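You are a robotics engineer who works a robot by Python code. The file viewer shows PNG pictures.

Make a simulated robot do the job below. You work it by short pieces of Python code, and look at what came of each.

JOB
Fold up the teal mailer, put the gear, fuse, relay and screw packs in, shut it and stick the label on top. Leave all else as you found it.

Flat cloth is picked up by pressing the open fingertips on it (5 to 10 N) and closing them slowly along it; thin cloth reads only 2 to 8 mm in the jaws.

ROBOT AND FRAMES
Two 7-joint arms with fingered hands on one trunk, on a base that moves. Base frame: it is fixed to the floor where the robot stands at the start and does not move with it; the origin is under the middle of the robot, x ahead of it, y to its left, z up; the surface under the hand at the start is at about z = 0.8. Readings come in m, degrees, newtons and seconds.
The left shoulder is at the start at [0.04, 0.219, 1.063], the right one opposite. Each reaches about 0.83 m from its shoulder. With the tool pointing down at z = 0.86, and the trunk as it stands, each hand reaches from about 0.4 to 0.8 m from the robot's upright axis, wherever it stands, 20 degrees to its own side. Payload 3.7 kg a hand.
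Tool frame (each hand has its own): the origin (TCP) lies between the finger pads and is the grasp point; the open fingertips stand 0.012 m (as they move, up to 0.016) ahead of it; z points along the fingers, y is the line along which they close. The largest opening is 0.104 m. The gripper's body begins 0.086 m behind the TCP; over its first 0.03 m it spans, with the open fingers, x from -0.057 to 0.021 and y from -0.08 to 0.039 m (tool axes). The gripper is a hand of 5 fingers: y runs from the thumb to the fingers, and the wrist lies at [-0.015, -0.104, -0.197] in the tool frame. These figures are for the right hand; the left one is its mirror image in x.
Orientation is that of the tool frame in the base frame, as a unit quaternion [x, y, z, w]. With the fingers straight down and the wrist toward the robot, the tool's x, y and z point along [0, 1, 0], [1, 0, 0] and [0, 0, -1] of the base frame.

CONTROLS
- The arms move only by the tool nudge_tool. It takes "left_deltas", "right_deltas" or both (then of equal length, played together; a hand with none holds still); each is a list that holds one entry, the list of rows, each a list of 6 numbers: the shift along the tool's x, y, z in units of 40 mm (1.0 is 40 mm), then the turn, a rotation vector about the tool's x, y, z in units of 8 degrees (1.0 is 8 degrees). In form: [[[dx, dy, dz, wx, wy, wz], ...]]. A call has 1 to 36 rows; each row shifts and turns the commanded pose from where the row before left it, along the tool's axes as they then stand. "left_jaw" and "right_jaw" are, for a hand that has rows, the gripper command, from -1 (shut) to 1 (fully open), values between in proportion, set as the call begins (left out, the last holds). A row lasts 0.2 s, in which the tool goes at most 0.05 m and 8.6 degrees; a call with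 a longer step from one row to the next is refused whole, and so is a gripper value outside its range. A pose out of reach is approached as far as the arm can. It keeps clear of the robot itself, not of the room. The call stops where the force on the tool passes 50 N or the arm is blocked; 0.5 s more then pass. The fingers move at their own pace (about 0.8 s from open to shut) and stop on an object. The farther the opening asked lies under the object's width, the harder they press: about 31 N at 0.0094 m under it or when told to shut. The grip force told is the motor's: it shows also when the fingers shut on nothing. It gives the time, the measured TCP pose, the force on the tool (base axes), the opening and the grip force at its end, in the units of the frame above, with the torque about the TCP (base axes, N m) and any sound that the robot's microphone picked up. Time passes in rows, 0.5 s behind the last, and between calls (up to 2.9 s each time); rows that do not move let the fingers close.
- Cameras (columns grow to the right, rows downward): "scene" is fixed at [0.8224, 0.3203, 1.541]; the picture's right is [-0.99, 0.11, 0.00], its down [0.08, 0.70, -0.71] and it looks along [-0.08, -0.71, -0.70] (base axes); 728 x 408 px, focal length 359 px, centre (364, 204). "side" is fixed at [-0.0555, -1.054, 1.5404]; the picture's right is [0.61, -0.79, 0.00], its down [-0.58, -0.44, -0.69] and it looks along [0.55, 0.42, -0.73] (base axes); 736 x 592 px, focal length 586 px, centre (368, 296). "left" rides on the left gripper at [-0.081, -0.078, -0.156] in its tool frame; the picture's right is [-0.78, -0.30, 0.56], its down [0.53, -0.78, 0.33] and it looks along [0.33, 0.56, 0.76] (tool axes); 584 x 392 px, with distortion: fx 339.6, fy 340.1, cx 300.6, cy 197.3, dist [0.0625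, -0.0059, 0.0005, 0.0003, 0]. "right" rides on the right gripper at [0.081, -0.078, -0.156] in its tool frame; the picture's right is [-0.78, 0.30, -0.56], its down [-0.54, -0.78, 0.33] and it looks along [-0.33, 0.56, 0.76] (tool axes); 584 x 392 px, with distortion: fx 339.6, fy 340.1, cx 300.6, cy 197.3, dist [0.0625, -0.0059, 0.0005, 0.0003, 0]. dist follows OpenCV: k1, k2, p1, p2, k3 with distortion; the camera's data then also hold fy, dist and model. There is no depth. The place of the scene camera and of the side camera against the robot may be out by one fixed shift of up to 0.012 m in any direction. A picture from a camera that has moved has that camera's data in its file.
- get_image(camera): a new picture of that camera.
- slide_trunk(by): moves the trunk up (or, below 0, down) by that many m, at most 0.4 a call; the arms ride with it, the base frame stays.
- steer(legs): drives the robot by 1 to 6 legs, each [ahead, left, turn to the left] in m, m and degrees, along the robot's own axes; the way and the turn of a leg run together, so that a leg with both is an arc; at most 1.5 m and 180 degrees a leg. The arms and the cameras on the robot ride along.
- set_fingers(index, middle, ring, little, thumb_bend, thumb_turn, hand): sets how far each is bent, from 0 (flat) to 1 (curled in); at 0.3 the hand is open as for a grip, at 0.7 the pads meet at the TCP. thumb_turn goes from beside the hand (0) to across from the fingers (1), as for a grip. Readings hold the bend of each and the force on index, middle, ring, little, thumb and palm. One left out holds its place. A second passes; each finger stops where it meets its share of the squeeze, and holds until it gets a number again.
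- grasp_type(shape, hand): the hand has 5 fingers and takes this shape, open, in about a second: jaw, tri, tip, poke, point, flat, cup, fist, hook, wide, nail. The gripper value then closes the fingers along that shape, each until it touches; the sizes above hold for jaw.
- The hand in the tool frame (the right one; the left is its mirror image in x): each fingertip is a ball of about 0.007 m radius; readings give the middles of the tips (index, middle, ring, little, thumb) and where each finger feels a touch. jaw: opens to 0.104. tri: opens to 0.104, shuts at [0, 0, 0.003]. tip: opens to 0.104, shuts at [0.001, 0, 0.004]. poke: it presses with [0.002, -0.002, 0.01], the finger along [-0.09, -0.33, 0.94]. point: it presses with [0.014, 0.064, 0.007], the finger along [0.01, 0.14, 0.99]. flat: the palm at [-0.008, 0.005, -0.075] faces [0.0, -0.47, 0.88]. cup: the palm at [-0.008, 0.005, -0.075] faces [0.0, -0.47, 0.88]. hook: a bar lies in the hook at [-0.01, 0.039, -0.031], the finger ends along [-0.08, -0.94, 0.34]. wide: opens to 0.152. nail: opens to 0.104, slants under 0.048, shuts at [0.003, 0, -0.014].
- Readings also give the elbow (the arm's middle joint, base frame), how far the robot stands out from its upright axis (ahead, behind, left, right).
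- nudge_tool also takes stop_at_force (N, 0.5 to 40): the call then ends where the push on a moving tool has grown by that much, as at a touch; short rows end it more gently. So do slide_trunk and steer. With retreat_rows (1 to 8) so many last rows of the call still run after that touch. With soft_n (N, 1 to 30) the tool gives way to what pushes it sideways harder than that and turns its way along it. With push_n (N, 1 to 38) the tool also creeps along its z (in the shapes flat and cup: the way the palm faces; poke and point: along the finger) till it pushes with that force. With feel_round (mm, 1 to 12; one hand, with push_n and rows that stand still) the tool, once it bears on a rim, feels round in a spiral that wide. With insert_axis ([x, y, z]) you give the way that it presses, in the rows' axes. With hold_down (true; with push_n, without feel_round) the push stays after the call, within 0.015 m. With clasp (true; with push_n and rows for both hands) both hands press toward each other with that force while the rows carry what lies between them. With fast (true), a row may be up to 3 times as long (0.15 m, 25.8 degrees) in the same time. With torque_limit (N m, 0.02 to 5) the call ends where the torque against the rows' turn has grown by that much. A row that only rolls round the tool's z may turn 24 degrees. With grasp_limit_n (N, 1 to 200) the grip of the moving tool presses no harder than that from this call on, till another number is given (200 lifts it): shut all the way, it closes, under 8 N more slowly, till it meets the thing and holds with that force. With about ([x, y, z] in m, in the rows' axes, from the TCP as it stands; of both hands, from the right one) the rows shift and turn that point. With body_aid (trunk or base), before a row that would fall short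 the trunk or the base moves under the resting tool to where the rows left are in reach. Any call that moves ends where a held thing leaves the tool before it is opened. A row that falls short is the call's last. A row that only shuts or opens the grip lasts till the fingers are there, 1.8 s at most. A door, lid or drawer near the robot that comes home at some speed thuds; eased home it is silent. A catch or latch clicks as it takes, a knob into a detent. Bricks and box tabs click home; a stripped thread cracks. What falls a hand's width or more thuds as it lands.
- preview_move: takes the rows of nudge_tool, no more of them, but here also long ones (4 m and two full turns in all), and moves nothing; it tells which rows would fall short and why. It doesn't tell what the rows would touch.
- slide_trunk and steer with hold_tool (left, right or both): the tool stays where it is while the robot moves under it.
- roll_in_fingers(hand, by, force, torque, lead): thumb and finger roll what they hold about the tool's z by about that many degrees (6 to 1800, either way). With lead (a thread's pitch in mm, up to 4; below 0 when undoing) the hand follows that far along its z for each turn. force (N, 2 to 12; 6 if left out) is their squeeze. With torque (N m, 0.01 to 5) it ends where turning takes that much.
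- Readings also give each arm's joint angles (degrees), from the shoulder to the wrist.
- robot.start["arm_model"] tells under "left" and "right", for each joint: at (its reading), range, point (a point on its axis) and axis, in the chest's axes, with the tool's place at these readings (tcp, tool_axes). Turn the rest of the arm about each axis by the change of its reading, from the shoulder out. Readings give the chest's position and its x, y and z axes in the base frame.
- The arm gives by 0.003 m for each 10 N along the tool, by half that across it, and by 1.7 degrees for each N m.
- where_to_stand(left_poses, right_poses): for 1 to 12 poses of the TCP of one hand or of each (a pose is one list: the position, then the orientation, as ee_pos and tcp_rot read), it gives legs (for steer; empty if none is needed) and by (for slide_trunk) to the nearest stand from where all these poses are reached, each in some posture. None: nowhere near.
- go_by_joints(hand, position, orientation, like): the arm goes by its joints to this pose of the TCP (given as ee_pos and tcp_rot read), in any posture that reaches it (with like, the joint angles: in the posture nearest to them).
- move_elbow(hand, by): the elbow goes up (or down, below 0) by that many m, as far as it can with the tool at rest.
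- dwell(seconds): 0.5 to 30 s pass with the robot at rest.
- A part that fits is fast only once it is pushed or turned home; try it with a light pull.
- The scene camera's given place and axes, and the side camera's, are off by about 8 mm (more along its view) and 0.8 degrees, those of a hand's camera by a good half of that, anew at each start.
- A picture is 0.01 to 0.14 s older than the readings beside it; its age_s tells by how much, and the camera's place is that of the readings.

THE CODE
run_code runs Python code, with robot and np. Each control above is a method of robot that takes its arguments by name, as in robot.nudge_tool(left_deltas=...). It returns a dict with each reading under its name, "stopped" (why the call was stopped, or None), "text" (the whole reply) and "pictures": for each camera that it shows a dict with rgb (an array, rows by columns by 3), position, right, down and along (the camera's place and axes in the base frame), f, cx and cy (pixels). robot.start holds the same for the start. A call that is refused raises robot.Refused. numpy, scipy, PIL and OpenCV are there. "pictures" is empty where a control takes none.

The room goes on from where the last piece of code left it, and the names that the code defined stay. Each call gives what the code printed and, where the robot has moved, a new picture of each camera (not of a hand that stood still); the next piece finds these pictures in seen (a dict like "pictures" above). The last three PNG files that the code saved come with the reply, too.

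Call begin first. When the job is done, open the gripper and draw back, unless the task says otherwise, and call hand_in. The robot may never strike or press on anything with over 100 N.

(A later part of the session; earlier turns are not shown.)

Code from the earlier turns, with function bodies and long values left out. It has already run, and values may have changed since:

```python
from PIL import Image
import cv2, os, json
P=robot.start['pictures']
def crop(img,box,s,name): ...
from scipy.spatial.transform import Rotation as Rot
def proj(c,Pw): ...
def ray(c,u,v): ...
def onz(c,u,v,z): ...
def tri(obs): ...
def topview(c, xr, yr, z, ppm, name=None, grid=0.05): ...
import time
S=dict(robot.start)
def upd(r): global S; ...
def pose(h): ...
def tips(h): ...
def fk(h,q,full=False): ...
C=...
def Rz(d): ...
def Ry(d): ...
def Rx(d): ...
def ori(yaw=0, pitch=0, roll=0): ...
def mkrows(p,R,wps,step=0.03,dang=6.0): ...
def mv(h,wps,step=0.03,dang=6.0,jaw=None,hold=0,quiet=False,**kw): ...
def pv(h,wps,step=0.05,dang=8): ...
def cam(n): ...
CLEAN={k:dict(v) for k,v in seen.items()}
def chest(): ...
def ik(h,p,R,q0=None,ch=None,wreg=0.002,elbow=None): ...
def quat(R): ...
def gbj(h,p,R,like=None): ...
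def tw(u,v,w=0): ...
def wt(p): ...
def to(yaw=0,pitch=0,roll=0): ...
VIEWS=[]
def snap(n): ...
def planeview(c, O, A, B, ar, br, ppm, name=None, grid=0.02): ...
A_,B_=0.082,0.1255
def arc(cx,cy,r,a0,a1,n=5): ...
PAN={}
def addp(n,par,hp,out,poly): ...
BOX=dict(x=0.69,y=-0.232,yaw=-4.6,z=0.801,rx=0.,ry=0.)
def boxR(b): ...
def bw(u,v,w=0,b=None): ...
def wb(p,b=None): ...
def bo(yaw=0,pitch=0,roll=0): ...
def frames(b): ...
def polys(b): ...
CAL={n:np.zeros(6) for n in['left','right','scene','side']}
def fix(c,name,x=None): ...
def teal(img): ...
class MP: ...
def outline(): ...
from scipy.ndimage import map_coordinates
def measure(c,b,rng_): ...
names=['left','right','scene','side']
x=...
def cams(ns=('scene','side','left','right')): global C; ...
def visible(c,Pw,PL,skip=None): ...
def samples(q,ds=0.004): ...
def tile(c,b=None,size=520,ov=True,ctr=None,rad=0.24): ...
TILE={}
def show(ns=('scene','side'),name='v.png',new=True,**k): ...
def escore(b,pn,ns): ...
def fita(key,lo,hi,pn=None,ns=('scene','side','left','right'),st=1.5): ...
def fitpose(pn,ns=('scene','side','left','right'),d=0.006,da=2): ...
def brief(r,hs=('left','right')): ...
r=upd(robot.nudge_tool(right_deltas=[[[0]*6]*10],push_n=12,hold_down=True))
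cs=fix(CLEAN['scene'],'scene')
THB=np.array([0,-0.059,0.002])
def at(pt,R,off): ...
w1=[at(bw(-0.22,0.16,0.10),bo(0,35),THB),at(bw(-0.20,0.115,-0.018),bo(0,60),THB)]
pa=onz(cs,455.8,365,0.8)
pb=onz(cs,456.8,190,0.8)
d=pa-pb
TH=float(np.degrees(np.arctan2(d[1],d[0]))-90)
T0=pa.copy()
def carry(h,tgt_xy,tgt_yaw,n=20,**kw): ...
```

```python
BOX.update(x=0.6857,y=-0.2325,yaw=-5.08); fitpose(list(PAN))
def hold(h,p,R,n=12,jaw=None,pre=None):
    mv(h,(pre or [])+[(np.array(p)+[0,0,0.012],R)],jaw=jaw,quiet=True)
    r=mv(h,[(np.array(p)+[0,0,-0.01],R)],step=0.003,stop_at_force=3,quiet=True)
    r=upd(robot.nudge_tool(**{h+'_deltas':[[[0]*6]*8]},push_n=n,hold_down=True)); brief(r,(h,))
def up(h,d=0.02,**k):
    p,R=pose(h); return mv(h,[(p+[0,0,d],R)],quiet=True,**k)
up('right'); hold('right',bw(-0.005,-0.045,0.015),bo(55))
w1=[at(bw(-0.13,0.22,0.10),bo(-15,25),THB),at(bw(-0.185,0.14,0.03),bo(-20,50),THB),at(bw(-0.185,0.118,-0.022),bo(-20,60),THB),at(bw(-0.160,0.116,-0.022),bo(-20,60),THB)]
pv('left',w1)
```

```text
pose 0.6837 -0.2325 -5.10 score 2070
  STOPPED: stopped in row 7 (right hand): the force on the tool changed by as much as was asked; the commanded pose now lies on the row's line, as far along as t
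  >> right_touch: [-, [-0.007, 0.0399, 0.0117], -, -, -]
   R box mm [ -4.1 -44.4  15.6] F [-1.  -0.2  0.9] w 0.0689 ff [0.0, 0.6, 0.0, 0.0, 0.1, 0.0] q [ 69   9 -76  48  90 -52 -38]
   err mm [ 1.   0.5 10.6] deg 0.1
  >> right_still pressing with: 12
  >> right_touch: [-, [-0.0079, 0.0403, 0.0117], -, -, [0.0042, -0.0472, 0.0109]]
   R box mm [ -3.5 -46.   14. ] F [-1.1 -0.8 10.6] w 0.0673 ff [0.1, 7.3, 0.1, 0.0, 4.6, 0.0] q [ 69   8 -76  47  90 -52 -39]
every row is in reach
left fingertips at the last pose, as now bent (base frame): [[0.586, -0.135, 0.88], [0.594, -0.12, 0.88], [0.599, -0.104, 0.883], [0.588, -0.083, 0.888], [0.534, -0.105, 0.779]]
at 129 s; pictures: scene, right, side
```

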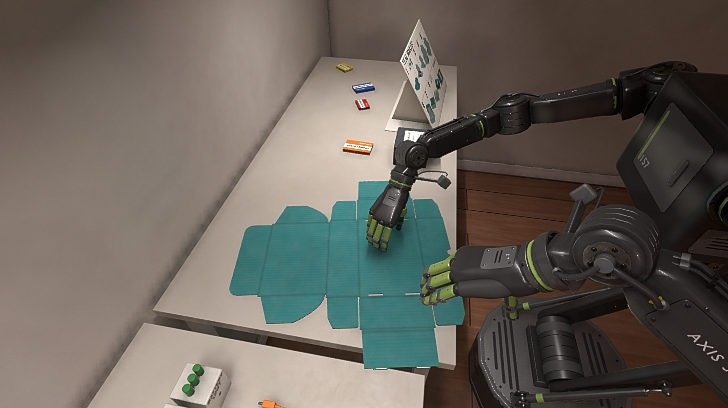

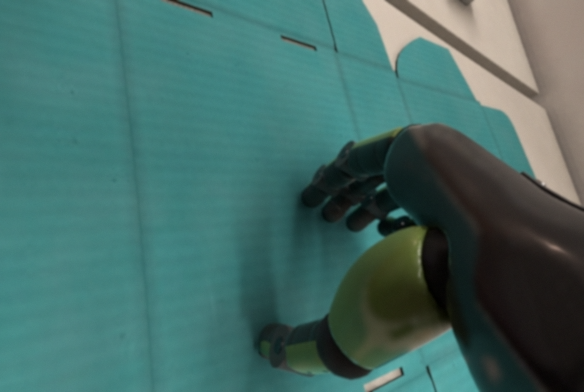

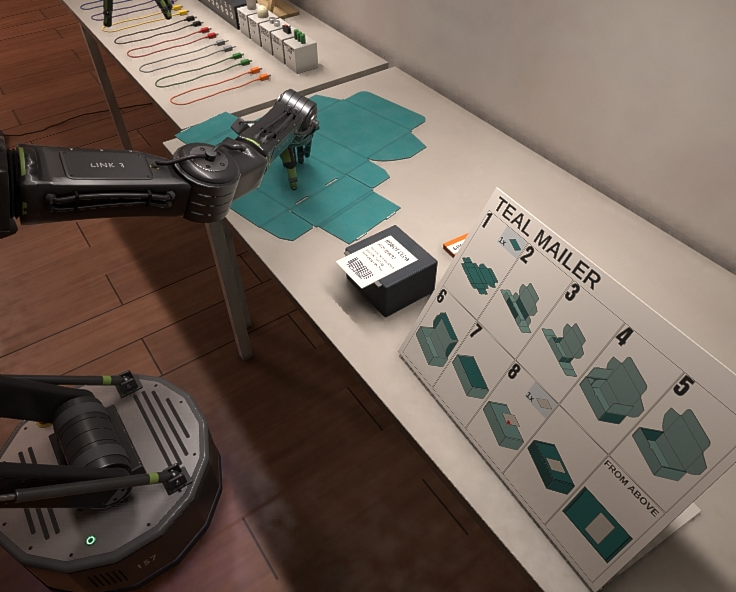

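```python
RL=bo(-20,68)
mv('left',[at(bw(-0.13,0.22,0.10),bo(-15,25),THB),at(bw(-0.19,0.14,0.03),bo(-20,50),THB),at(bw(-0.19,0.116,-0.020),RL,THB)],jaw=1)
print(wb(tips('left')[4]),S['left_fingertips'][4],S['left_elbow'])
mv('left',[at(bw(-0.150,0.116,-0.018),RL,THB)],step=0.003,stop_at_force=2)
print(wb(tips('left')[4]))
```

```text
>> right_still pressing with: 12
  >> right_touch: [[0.0105, 0.0418, 0.0112], [-0.0076, 0.0408, 0.0127], -, -, [0.0039, -0.0463, 0.0108]]
   L box mm [-171.4  107.2   36.5] F [-1.2  1.4  0.5] w 0.1018 ff [0.0, 0.0, 0.0, 0.0, 0.1, 0.1] q [ 25  46 -92 110 -85 -82 118]
   err mm [-0.6 -1.8  1. ] deg 0.4
[-0.1913  0.1134 -0.0191] [-0.0005, -0.0593, 0.0016] [0.3546, 0.2568, 0.9507]
  STOPPED: stopped in row 14 (left hand): the force on the tool changed by as much as was asked; the commanded pose now lies on the row's line, as far along as t
  >> left_touch: [-, -, -, -, [0.0003, -0.058, 0.0081]]
  >> right_still pressing with: 12
  >> right_touch: [[0.01, 0.042, 0.0112], [-0.0077, 0.0413, 0.0121], -, -, [0.0039, -0.0454, 0.0121]]
   L box mm [-132.9  109.7   37.5] F [-1.   0.3 -0.1] w 0.0966 ff [0.0, 0.0, 0.0, 0.1, 0.9, 0.0] q [ 28  46 -90 106 -82 -77 121]
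   err mm [-1.8  0.8  0. ] deg 0.2
[-0.1532  0.1169 -0.0186]
at 137 s; pictures: scene, left, side
```

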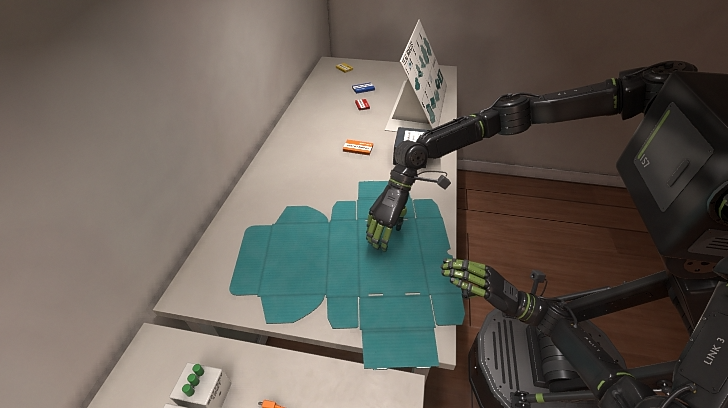

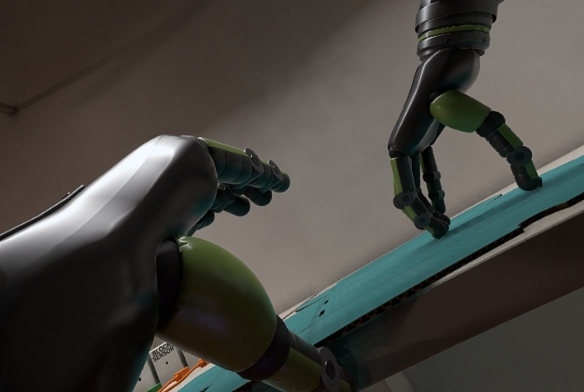

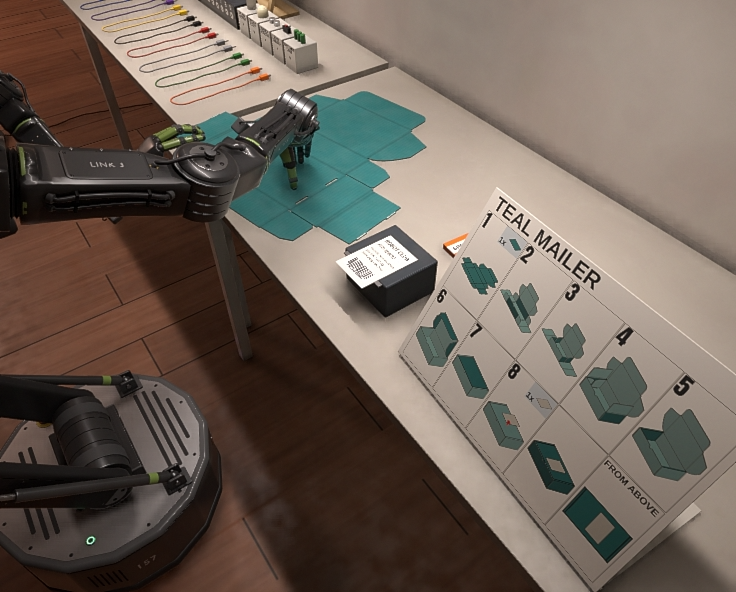

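```python
def fpt(th,r,v,d=0.0095):
    t=np.radians(th); return bw(-A_-r*np.cos(t)-d*np.sin(t),v,0.001+r*np.sin(t)-d*np.cos(t))
def rd(h,i=None):
    t=[l for l in S['text'].split('\n') if l.startswith(h+'_touch')]
    print('   ',h[0],'tip',np.round(wb(tips(h)[i if i is not None else 0])*1000,1),'F',np.round(np.array(S.get(h+'_mean force'))@Rz(BOX['yaw']),2),'ff',S[h+'_finger forces'],t[0][len(h)+7:] if t else '')
mv('left',[at(bw(-0.156,0.116,-0.018),RL,THB),at(bw(-0.156,0.116,0.004),RL,THB)],step=0.004,hold=4,quiet=True); rd('left',4)
for th,r_ in((22,0.068),(35,0.063),(50,0.06)):
    mv('left',[at(fpt(th,r_,0.108),bo(-20,68-max(0,th-20)*0.5),THB)],step=0.004,hold=4,quiet=True); rd('left',4)
cams(); fita('F',0,100,['F','eFL','eFR']); show(new=False)
```

```text
l tip [-159.   117.     3.4] F [-0.96  0.22 -2.21] ff [0.1, 0.0, 0.0, 0.0, 2.6, 0.0]  [-, -, -, -, [0.0018, -0.0535, -0.001]]
    l tip [-148.8  109.6   16.6] F [-3.71  3.33 -2.66] ff [0.0, 0.0, 0.0, 0.1, 4.9, 0.0]  [-, -, -, -, [0.0005, -0.0525, -0.0037]]
    l tip [-137.7  108.3   29.6] F [-3.8   2.33 -3.09] ff [0.0, 0.0, 0.0, 0.1, 4.5, 0.0]  [-, -, -, -, [0.0013, -0.0512, -0.0051]]
    l tip [-128.   108.8   40.4] F [-3.82  2.46 -2.3 ] ff [0.0, 0.0, 0.1, 0.0, 4.0, 0.0]  [-, -, -, -, [0.0007, -0.0501, -0.0048]]
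  fit F 47 score 157 median 51
at 145 s; pictures: scene, left, side, v.png
```

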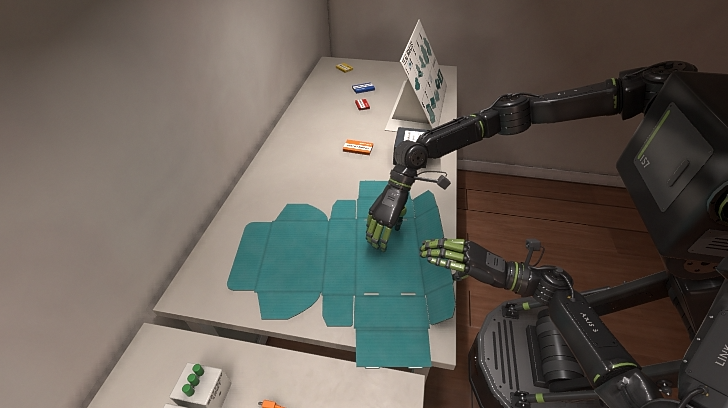

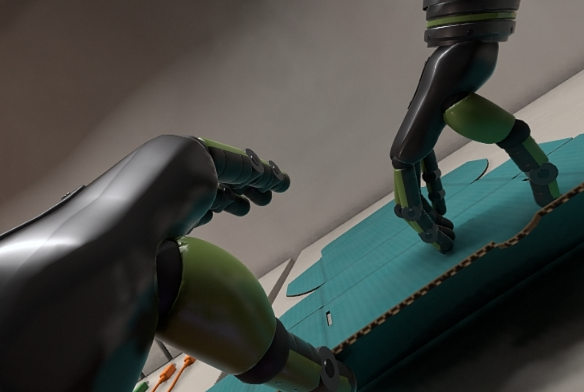

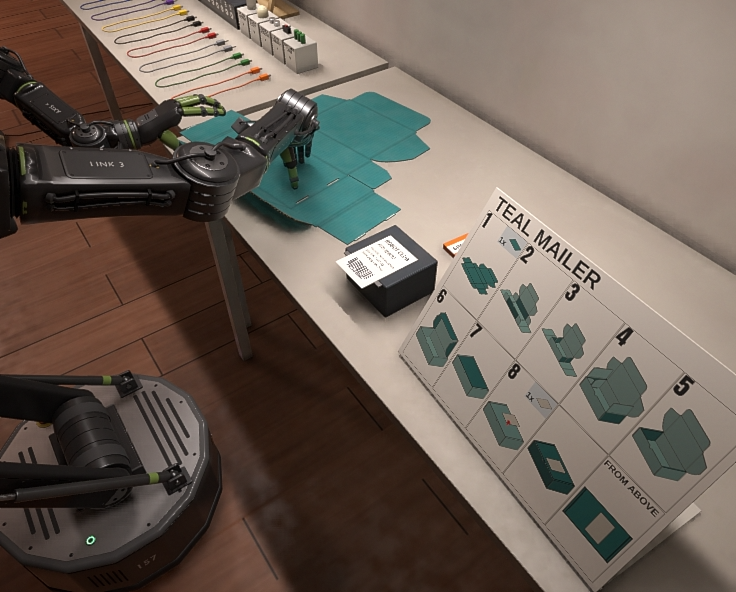

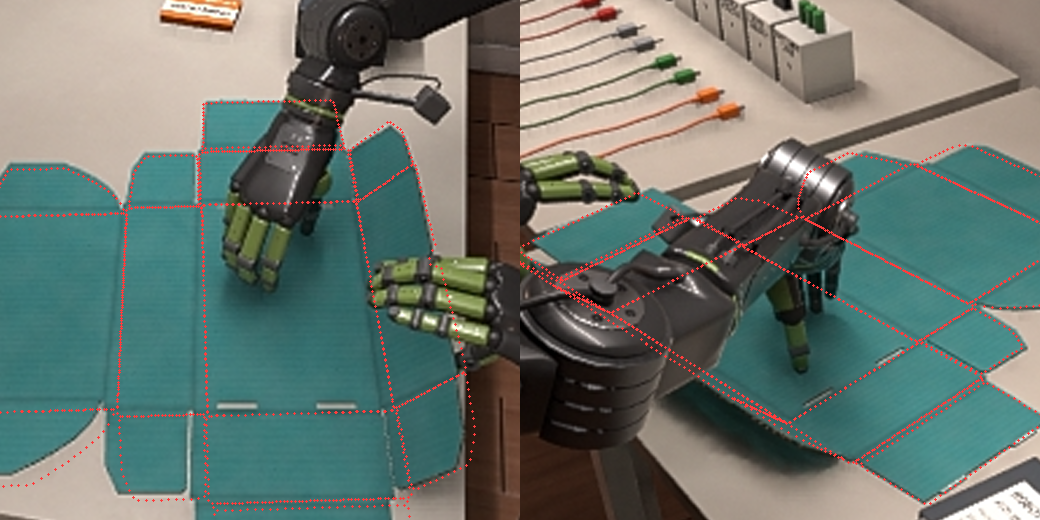

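```python
FLAT=['base','B','lid','tuck','SL','SR','IL','IR','eBL','eBR','fL','fR']
fitpose(FLAT,d=0.012,da=4); fita('F',0,100,['F','eFL','eFR']); print(wb(tips('left')[4]))
mv('left',[at(fpt(30,0.062,0.108),bo(-20,53),THB)],step=0.004,hold=4,quiet=True); rd('left',4)
cams(); fita('F',0,100,['F','eFL','eFR'])
mv('left',[at(bw(-0.165,0.108,0.016),bo(-20,53),THB),at(bw(-0.19,0.108,0.016),bo(-20,53),THB)],step=0.005,hold=4,quiet=True); rd('left',4)
cams(); fita('F',0,100,['F','eFL','eFR'])
upd(robot.dwell(seconds=10)); cams(); fita('F',0,100,['F','eFL','eFR'])
show(new=False)
```

```text
pose 0.6887 -0.2365 -6.79 score 1363
  fit F 45 score 232 median 93
[-0.1366  0.1084  0.0404]
    l tip [-138.9  105.6   29.3] F [-1.47 -0.44 -0.81] ff [0.1, 0.1, 0.1, 0.0, 1.3, 0.0]  [-, -, -, -, [0.0008, -0.0509, -0.0118]]
  fit F 35.5 score 250 median 113
    l tip [-190.3  107.2   15.7] F [-0.01  0.1   0.18] ff [0.0, 0.0, 0.0, 0.0, 0.0, 0.1] 
  fit F 27 score 293 median 122
  fit F 27 score 293 median 121
at 165 s; pictures: scene, left, side, v.png
```

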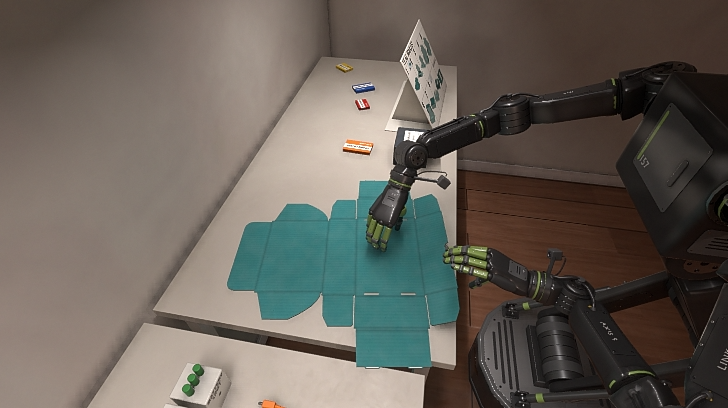

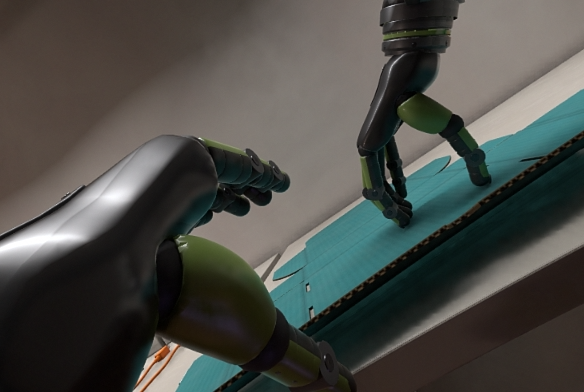

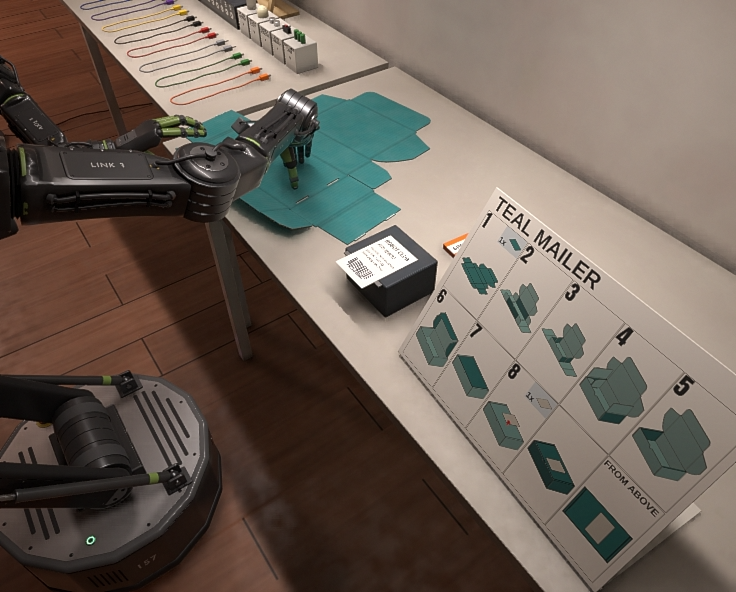

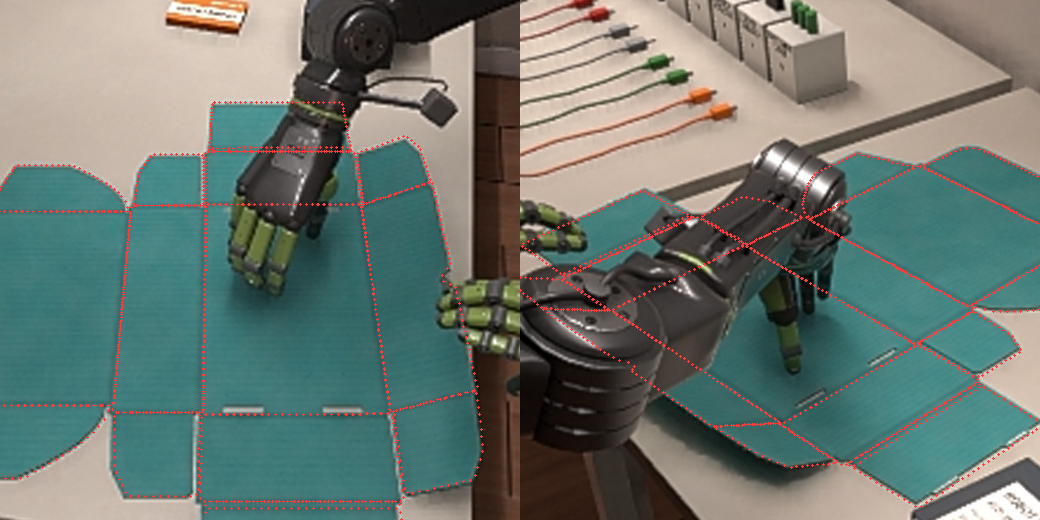

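```python
def mv(h,wps,step=0.03,dang=6.0,jaw=None,hold=0,quiet=False,**kw):
    p,R=pose(h); rows=mkrows(p,R,wps,step,dang)+[[0.]*6]*hold
    while rows:
        a={h+'_deltas':[rows[:36]]}; rows=rows[36:]
        if jaw is not None: a[h+'_jaw']=jaw
        r=upd(robot.nudge_tool(**a,**kw))
        if r['stopped']: break
    p,R=pose(h); e=p-np.array(wps[-1][0]) if wps else np.zeros(3); ea=0 if (not wps or wps[-1][1] is None) else np.degrees(Rot.from_matrix(R.T@wps[-1][1]).magnitude())
    exp='stop_at_force' in kw
    if not quiet or (r['stopped'] and not exp) or (not exp and 'push_n' not in kw and (np.linalg.norm(e)>0.008 or ea>3)):
        brief(r,(h,)); print('   err mm',np.round(e@Rz(BOX['yaw'])*1000,1),'deg %.1f'%ea)
    else:
        for ln in r['text'].split('\n'):
            if any(k in ln for k in('sound','click','thud','crack','heard','short')): print('  >>',ln[:200])
    return r
up('right'); hold('right',bw(0.015,-0.04,0.015),bo(55),n=20)
mv('left',[at(bw(-0.20,0.06,0.04),bo(-20,45),THB)],quiet=True)
upd(robot.grasp_type(shape='point',hand='left')); upd(robot.dwell(seconds=0.8))
IDX=np.array(S['left_fingertips'][0]); print(IDX)
mv('left',[at(bw(-0.19,0.025,0.03),bo(-15,35),IDX),at(bw(-0.18,0.025,0.018),bo(-15,35),IDX)],quiet=True)
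for th in (27,45,60,75,90):
    mv('left',[at(fpt(th,0.066,0.025),bo(-15,35-max(0,th-45)*0.3),IDX)],step=0.005,hold=4,quiet=True); rd('left',0)
cams(); fitpose(FLAT); fita('F',50,120,['F','eFL','eFR']); show(new=False)
```

```text
R box mm [ -9.8 -41.5  26.9] F [-1.2  0.6  0.5] w 0.0649 ff [0.1, 0.0, 0.0, 0.0, 0.0, 0.0] q [ 70  10 -76  50  89 -53 -36]
   err mm [-3.3  0.  -7.9] deg 0.4
  >> right_still pressing with: 20
  >> right_touch: [-, [-0.0076, 0.0383, 0.0116], -, -, [0.0041, -0.0477, 0.0105]]
   R box mm [ 16.1 -37.3  14.2] F [-1.  -0.6 16.9] w 0.0675 ff [0.0, 11.0, 0.0, 0.1, 8.8, 0.0] q [ 70   1 -72  32  91 -53 -46]
[-0.0138  0.0615  0.0001]
    l tip [-145.4   26.4   24. ] F [-2.08 -0.13 -0.32] ff [2.1, 0.0, 0.1, 0.1, 0.1, 0.0]  [[-0.012, 0.067, -0.0143], -, -, -, -]
    l tip [-135.5   24.7   39.6] F [-2.06  1.02 -2.55] ff [3.5, 0.0, 0.0, 0.1, 0.1, 0.0]  [[-0.0112, 0.0688, -0.005], -, -, -, -]
    l tip [-122.    23.4   55. ] F [-2.39  0.69 -3.69] ff [3.9, 0.0, 0.0, 0.1, 0.1, 0.1]  [[-0.0116, 0.0703, -0.0027], -, -, -, -]
    l tip [-105.3   22.6   63.4] F [-3.41  0.42 -2.72] ff [4.0, 0.1, 0.1, 0.0, 0.1, 0.0]  [[-0.0115, 0.0702, 0.0047], -, -, -, -]
    l tip [-92.   25.2  70. ] F [-3.63 -1.   -1.47] ff [3.0, 0.1, 0.1, 0.0, 0.0, 0.0]  [[-0.0101, 0.0702, 0.0054], -, -, -, -]
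  pose 0.6947 -0.2345 -6.81 score 1454
  fit F 87 score 422 median 238
at 187 s; pictures: scene, right, left, side, v.png
```

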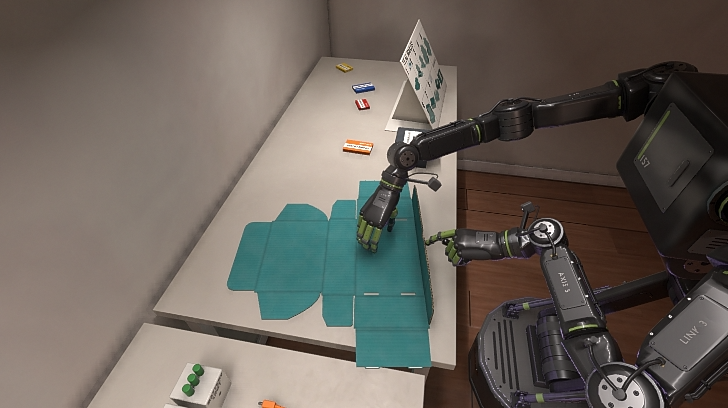

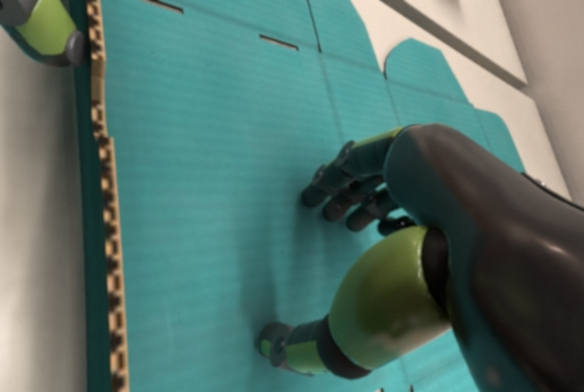

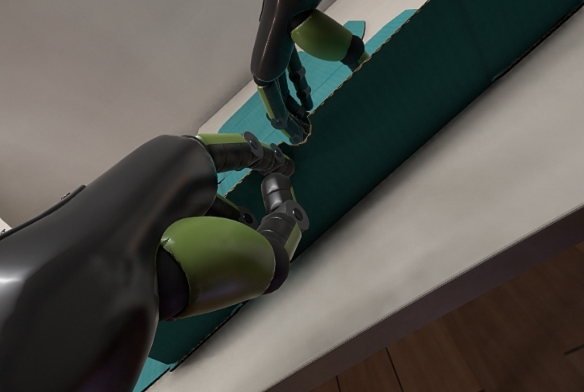

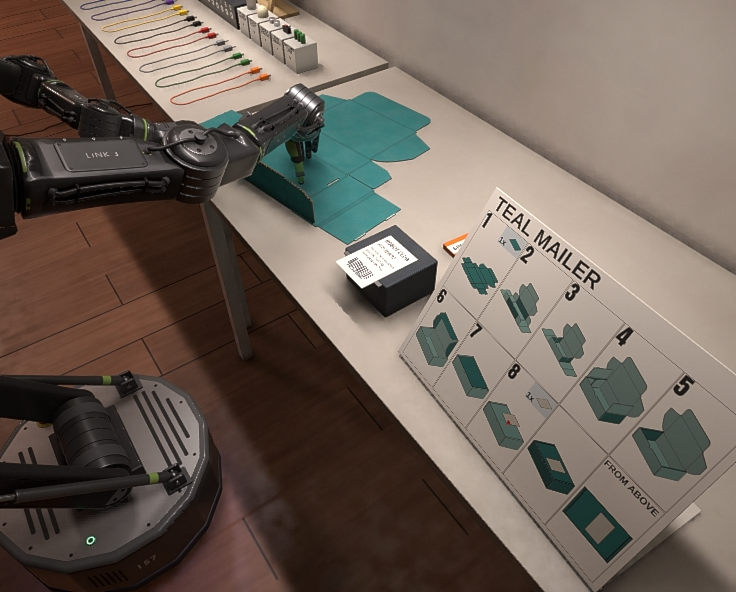

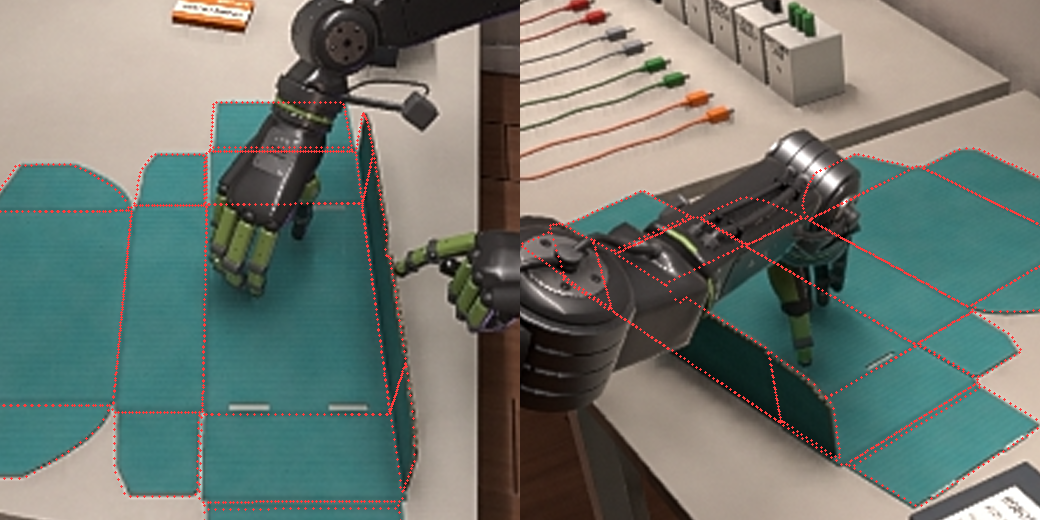

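```python
for th in (98,107):
    mv('left',[at(fpt(th,0.064,0.025,0.011),bo(-15,25),IDX)],step=0.004,hold=4,quiet=True); rd('left',0)
cams(); fitpose(FLAT); fita('F',80,130,['F','eFL','eFR'])
mv('left',[at(fpt(90,0.064,0.025,0.011),bo(-15,25),IDX),at(fpt(90,0.064,0.025,0.05),bo(-15,25),IDX)],step=0.005,hold=2,quiet=True)
cams(); fitpose(FLAT); fita('F',60,130,['F','eFL','eFR']); show(new=False)
```

```text
l tip [-84.   25.9  69.1] F [-2.8  -1.23  0.66] ff [2.6, 0.1, 0.0, 0.0, 0.1, 0.1]  [[-0.0094, 0.0693, 0.0055], -, -, -, -]
    l tip [-72.4  25.4  64.9] F [-3.15 -0.12  1.6 ] ff [3.1, 0.0, 0.0, 0.0, 0.0, 0.0]  [[-0.0101, 0.0688, 0.0042], -, -, -, -]
  pose 0.6947 -0.2345 -6.83 score 1387
  fit F 107.5 score 448 median 258
  pose 0.6947 -0.2335 -6.85 score 1357
  fit F 73 score 362 median 191
at 195 s; pictures: scene, left, side, v.png
```

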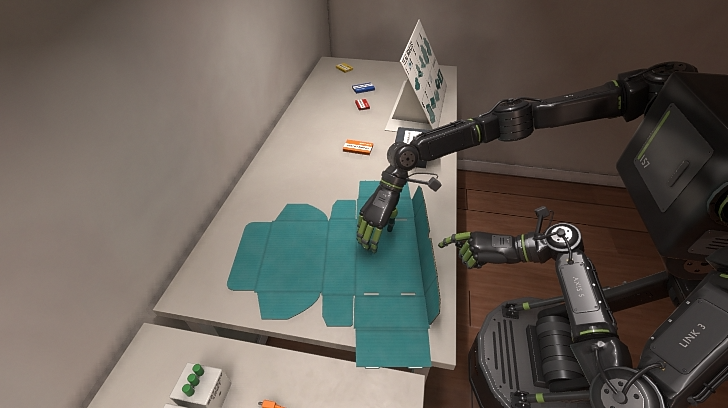

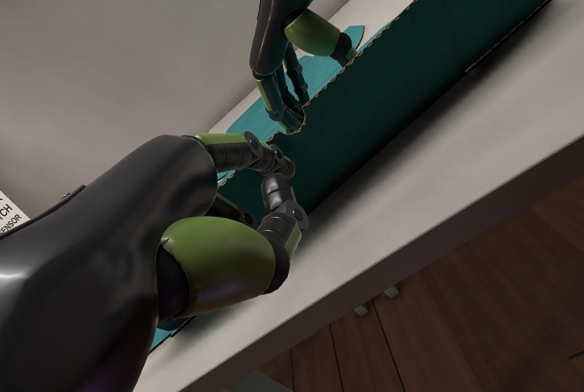

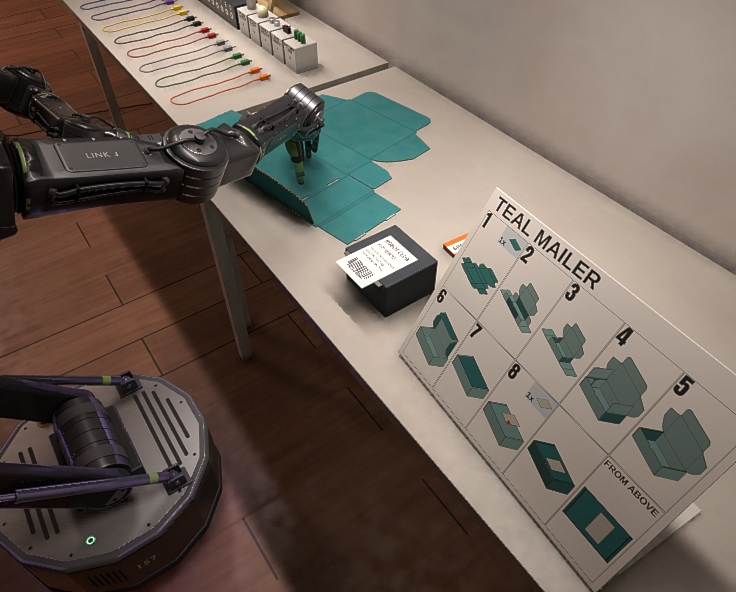

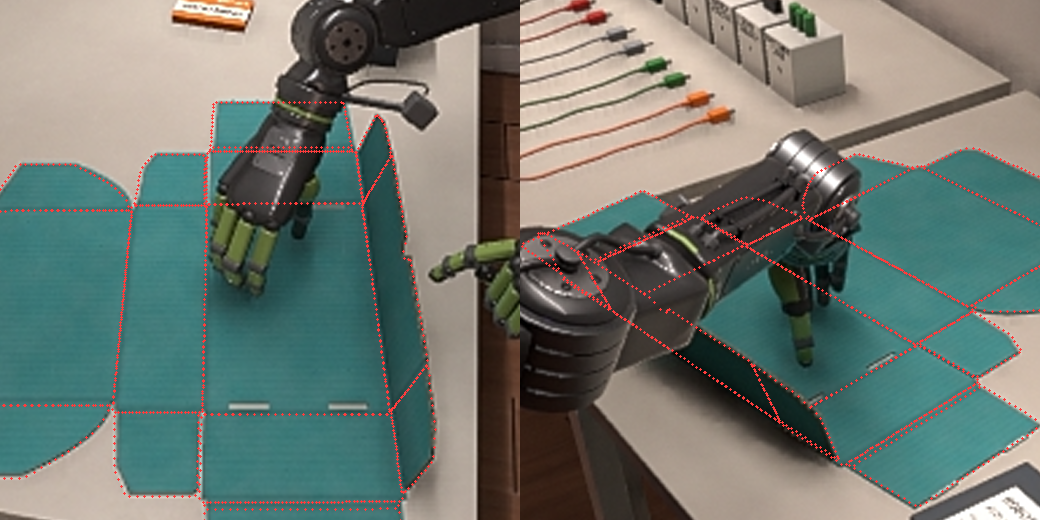

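```python
mv('right',[(pose('right')[0]+[0,0,0.05],pose('right')[1]),(bw(-0.02,-0.10,0.18),bo(40)),(tw(0.0,-0.55,0.25),to(20))],quiet=True)
mv('left',[(bw(-0.17,0.06,0.13),bo(0,17))],quiet=True)
upd(robot.grasp_type(shape='jaw',hand='left'))
th=BOX['F']; RL=bo(0,90-th)
mv('left',[(fpt(th,0.11,0.045,0),RL)],jaw=0.0,quiet=True)
mv('left',[(fpt(th,0.055,0.045,0),RL)],step=0.01,quiet=True)
r=mv('left',[],jaw=-1,hold=6); print(r['left_finger_force'])
carry('left',tw(0.10,-0.28)[:2],TH,quiet=True)
cams(); fitpose(FLAT,d=0.02,da=6); fita('F',60,100,['F','eFL','eFR']); print(wt(bw(0,0,0))); show(new=False,rad=0.33)
```

```text
R box mm [-231.  -261.   240.1] F [-0.4 -1.  -0.4] w 0.0691 ff [0.0, 0.0, 0.0, 0.0, 0.0, 0.0] q [ 86  69 -69 126  77 -76  38]
   err mm [-0.3 -2.6 -9.9] deg 0.6
  >> left_touch: [[-0.0061, -0.0014, 0.0043], [0.0103, -0.0023, 0.001], [0.0271, -0.0032, -0.0001], [0.0417, -0.0043, -0.0118], [-0.0016, -0.0039, 0.002]]
   L box mm [-96.8  44.5  54.9] F [ 0.1 -0.1  0. ] w 0.0 ff [18.0, 4.8, 3.4, 1.2, 27.6, 0.1] q [ 44  28 -67 113  -1 -92  76]
   err mm [0. 0. 0.] deg 0.0
31.0
  pose 0.6264 -0.2261 -10.97 score 723
  fit F 73.5 score 172 median 109
[ 0.1116 -0.2669  0.    ]
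at 213 s; pictures: scene, right, left, side, v.png
```

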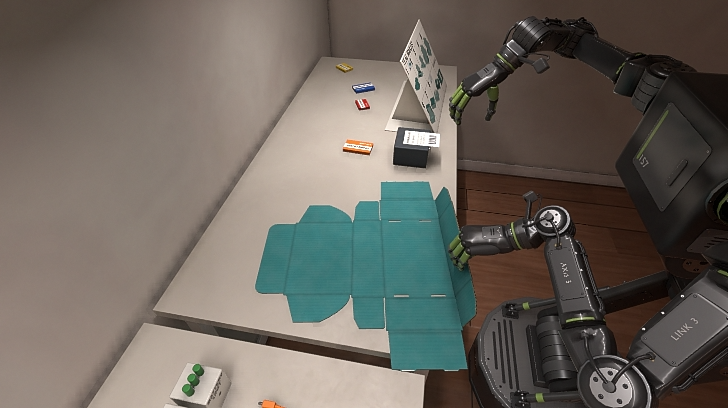

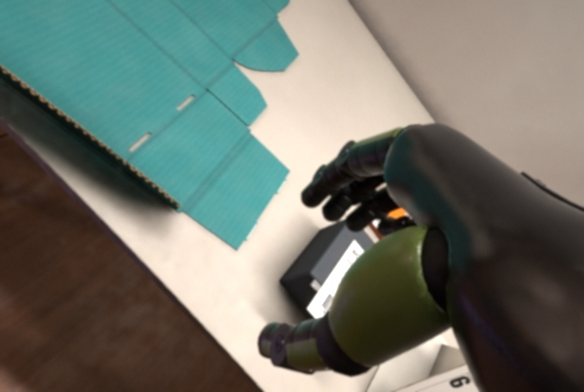

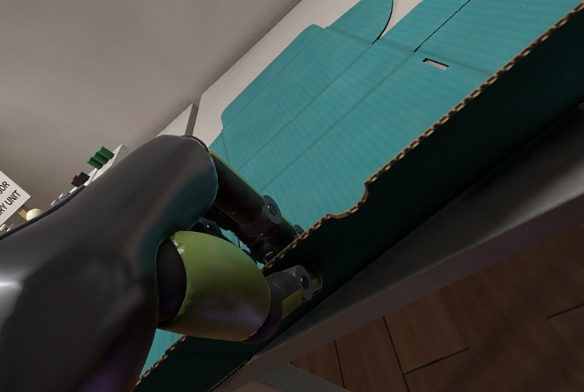

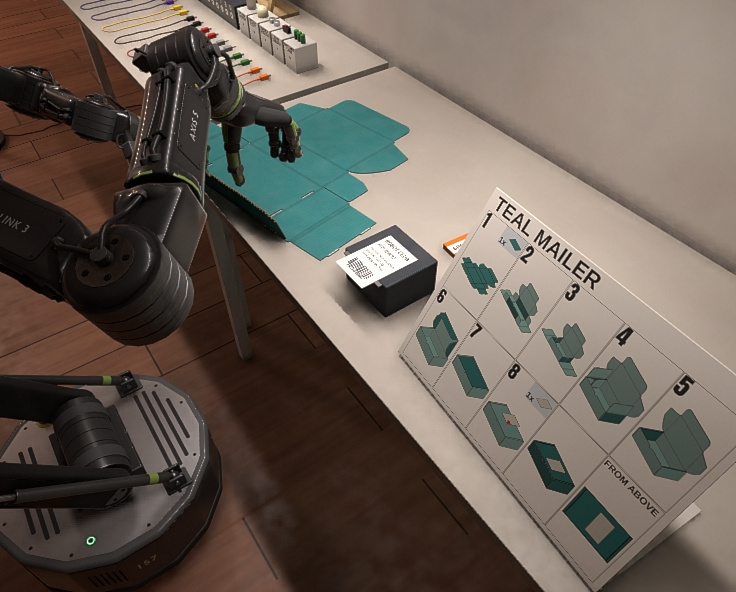

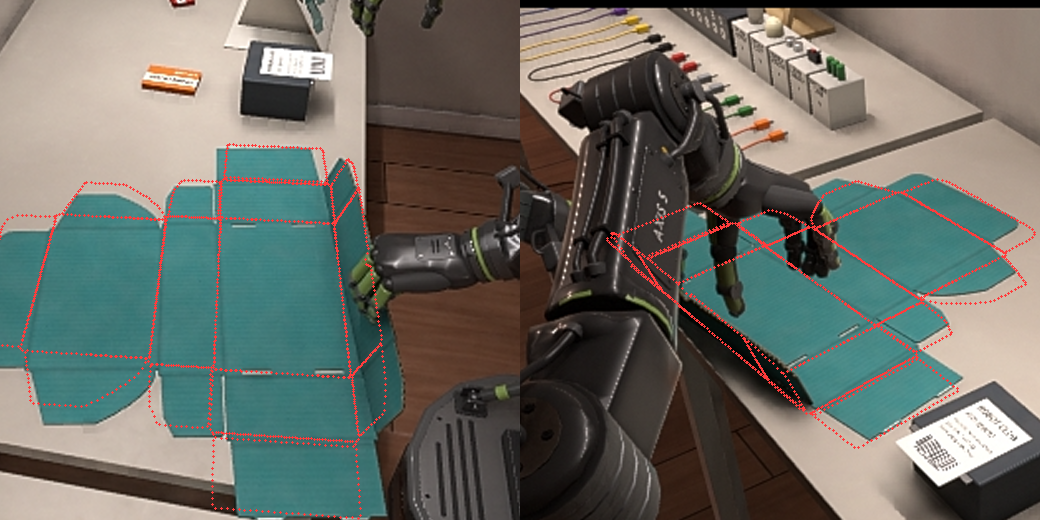

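```python
def search(pn,ns=('scene','side'),dx=0.02,dy=0.02,yaws=(-8,0),st=0.005,sy=1.5):
    best=(-1,)
    for yw in np.arange(yaws[0],yaws[1]+1e-6,sy):
        for x_ in BOX['x']+np.arange(-dx,dx+1e-6,st):
            for y_ in BOX['y']+np.arange(-dy,dy+1e-6,st):
                s=escore(dict(BOX,x=x_,y=y_,yaw=yw),pn,ns)
                if s>best[0]: best=(s,x_,y_,yw)
    BOX.update(x=float(best[1]),y=float(best[2]),yaw=float(best[3]))
def slots(pl,pr,c=None):
    # pixel midpoints between the left slots and the right slots -> pose
    c=C['scene'] if c is None else c
    a=onz(c,*pl,0.802);b=onz(c,*pr,0.802);m=(a+b)/2;d=a-b
    BOX.update(x=m[0],y=m[1],yaw=float(np.degrees(np.arctan2(d[1],d[0]))-90)); print(np.linalg.norm(d),BOX['x'],BOX['y'],BOX['yaw'])
slots((420,295.7),(414,220))
t=time.time(); fitpose(FLAT,d=0.008,da=2.5);fitpose(FLAT,d=0.003,da=1); fita('F',60,100,['F','eFL','eFR']); print(time.time()-t, wt(bw(0,0,0)))
print(np.round(wb(tips('left'))*1000), S['left_finger forces'])
show(new=False,rad=0.33)
```

```text
0.24312956694763485 0.6171166666075687 -0.2227175499252646 -9.22094161613306
  pose 0.6261 -0.2167 -7.10 score 1526
  pose 0.6271 -0.2197 -6.78 score 1643
  fit F 71.5 score 361 median 169
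26.088566541671753 [ 0.1104 -0.2606  0.    ]
[[ -96.   38.   51.]
 [ -95.   56.   52.]
 [ -95.   72.   54.]
 [ -96.   87.   66.]
 [-107.   44.   48.]] [21.4, 4.3, 1.8, 0.1, 27.0, 0.0]
at 213 s; pictures: v.png
```

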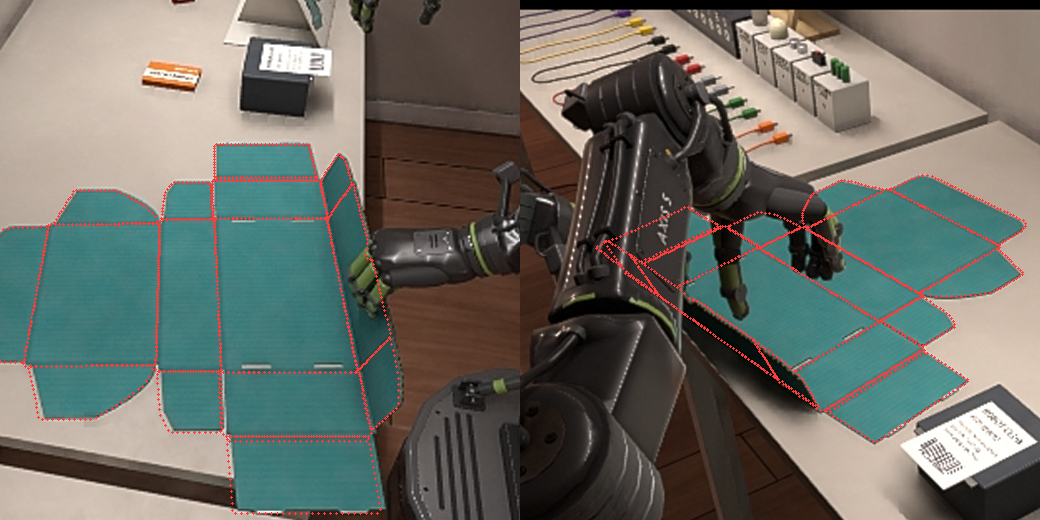

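```python
def drive(x_,y_,hd,**k):
    X,Y,H=S['robot x, y, heading']; d=np.array([x_-X,y_-Y,0])@Rz(H)
    legs=[[float(d[0]),float(d[1]),0.],[0.,0.,float(hd-H)]]
    legs=[l for l in legs if max(abs(l[0]),abs(l[1]),abs(l[2])/100)>0.003]
    r=upd(robot.steer(legs=legs,**k)); print('robot',r['robot x, y, heading'],r['stopped']); return r
print('leg',onz(fix(P['side'],'side'),246,358,0.0))
mv('right',[(tw(0.05,-0.52,0.25),to(25))],quiet=True)
tp=bw(-0.48,0,0); r=drive(tp[0],tp[1],BOX['yaw'],hold_tool='left'); brief(r)
upd(robot.grasp_type(shape='point',hand='right')); upd(robot.dwell(seconds=0.8))
IDR=np.array(S['right_fingertips'][0]); print(IDR)
RR=bo(55,22)
w=[at(bw(0.10,-0.25,0.16),RR,IDR),at(bw(0.21,-0.215,0.03),RR,IDR),at(bw(0.21,-0.215,0.011),RR,IDR),at(bw(0.24,-0.16,0.011),RR,IDR)]
pv('right',w)
for p,R in w: print(ik('right',p,R))
```

```text
leg [ 0.6351 -0.0094  0.    ]
robot [0.146, -0.1613, -7.0] None
  >> left_touch: [[-0.0072, -0.0002, 0.0036], [0.0094, -0.0027, 0.0017], [0.0258, -0.0066, -0.0003], -, [0.0001, -0.0039, 0.0022]]
   L box mm [-100.7   44.5   52.3] F [-0.6  0.3  2.3] w 0.0 ff [22.1, 4.3, 1.9, 0.0, 28.1, 0.0] q [ 38  33 -77 134  -7 -90  72]
   R box mm [  -2.9 -198.4  251.1] F [0.6 0.1 0. ] w 0.0691 ff [0.0, 0.0, 0.1, 0.1, 0.1, 0.0] q [ 87  58 -69 115  77 -76  32]
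[0.0136 0.0623 0.0002]
right hand would fall short: row 9, 10, 11, 12 (row 9: joint 4 at its end (1 is at the shoulder); short by 0.008 m and 0.0 degrees; the last pose is in reach with the trunk moved by -0.1 m; with body_aid the robot looks for a place from which the rows are in reach)
right fingertips at the last pose, as now bent (base frame): [[0.846, -0.406, 0.811], [0.808, -0.486, 0.838], [0.815, -0.499, 0.842], [0.823, -0.509, 0.846], [0.818, -0.433, 0.824]]
(array([ 47.8199,  57.1743, -39.4716,  76.8529, 113.0265, -58.8251, -57.7421]), np.float64(1.1948218059217536e-05), np.float64(0.00735836573428556), array([ 0.2741, -0.6582,  1.0521]))
(array([ 66.0585,  21.5264, -48.8731,   7.8197, 119.2034, -64.2578, -97.0448]), np.float64(0.003986955363673979), np.float64(1.1876206155115734), array([ 0.4267, -0.5184,  1.0532]))
(array([ 64.472 ,  21.3152, -52.1762,   7.7943, 123.6587, -62.1985, -99.004 ]), np.float64(0.007316908098097843), np.float64(2.151100455223138), array([ 0.424 , -0.5163,  1.0444]))
(array([ 65.5037,  15.468 , -52.1015,   7.5921, 121.505 , -55.6063, -96.1865]), np.float64(0.0135024409777953), np.float64(3.760537603213727), array([ 0.4377, -0.4865,  1.0458]))
at 220 s; pictures: scene, right, side
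```

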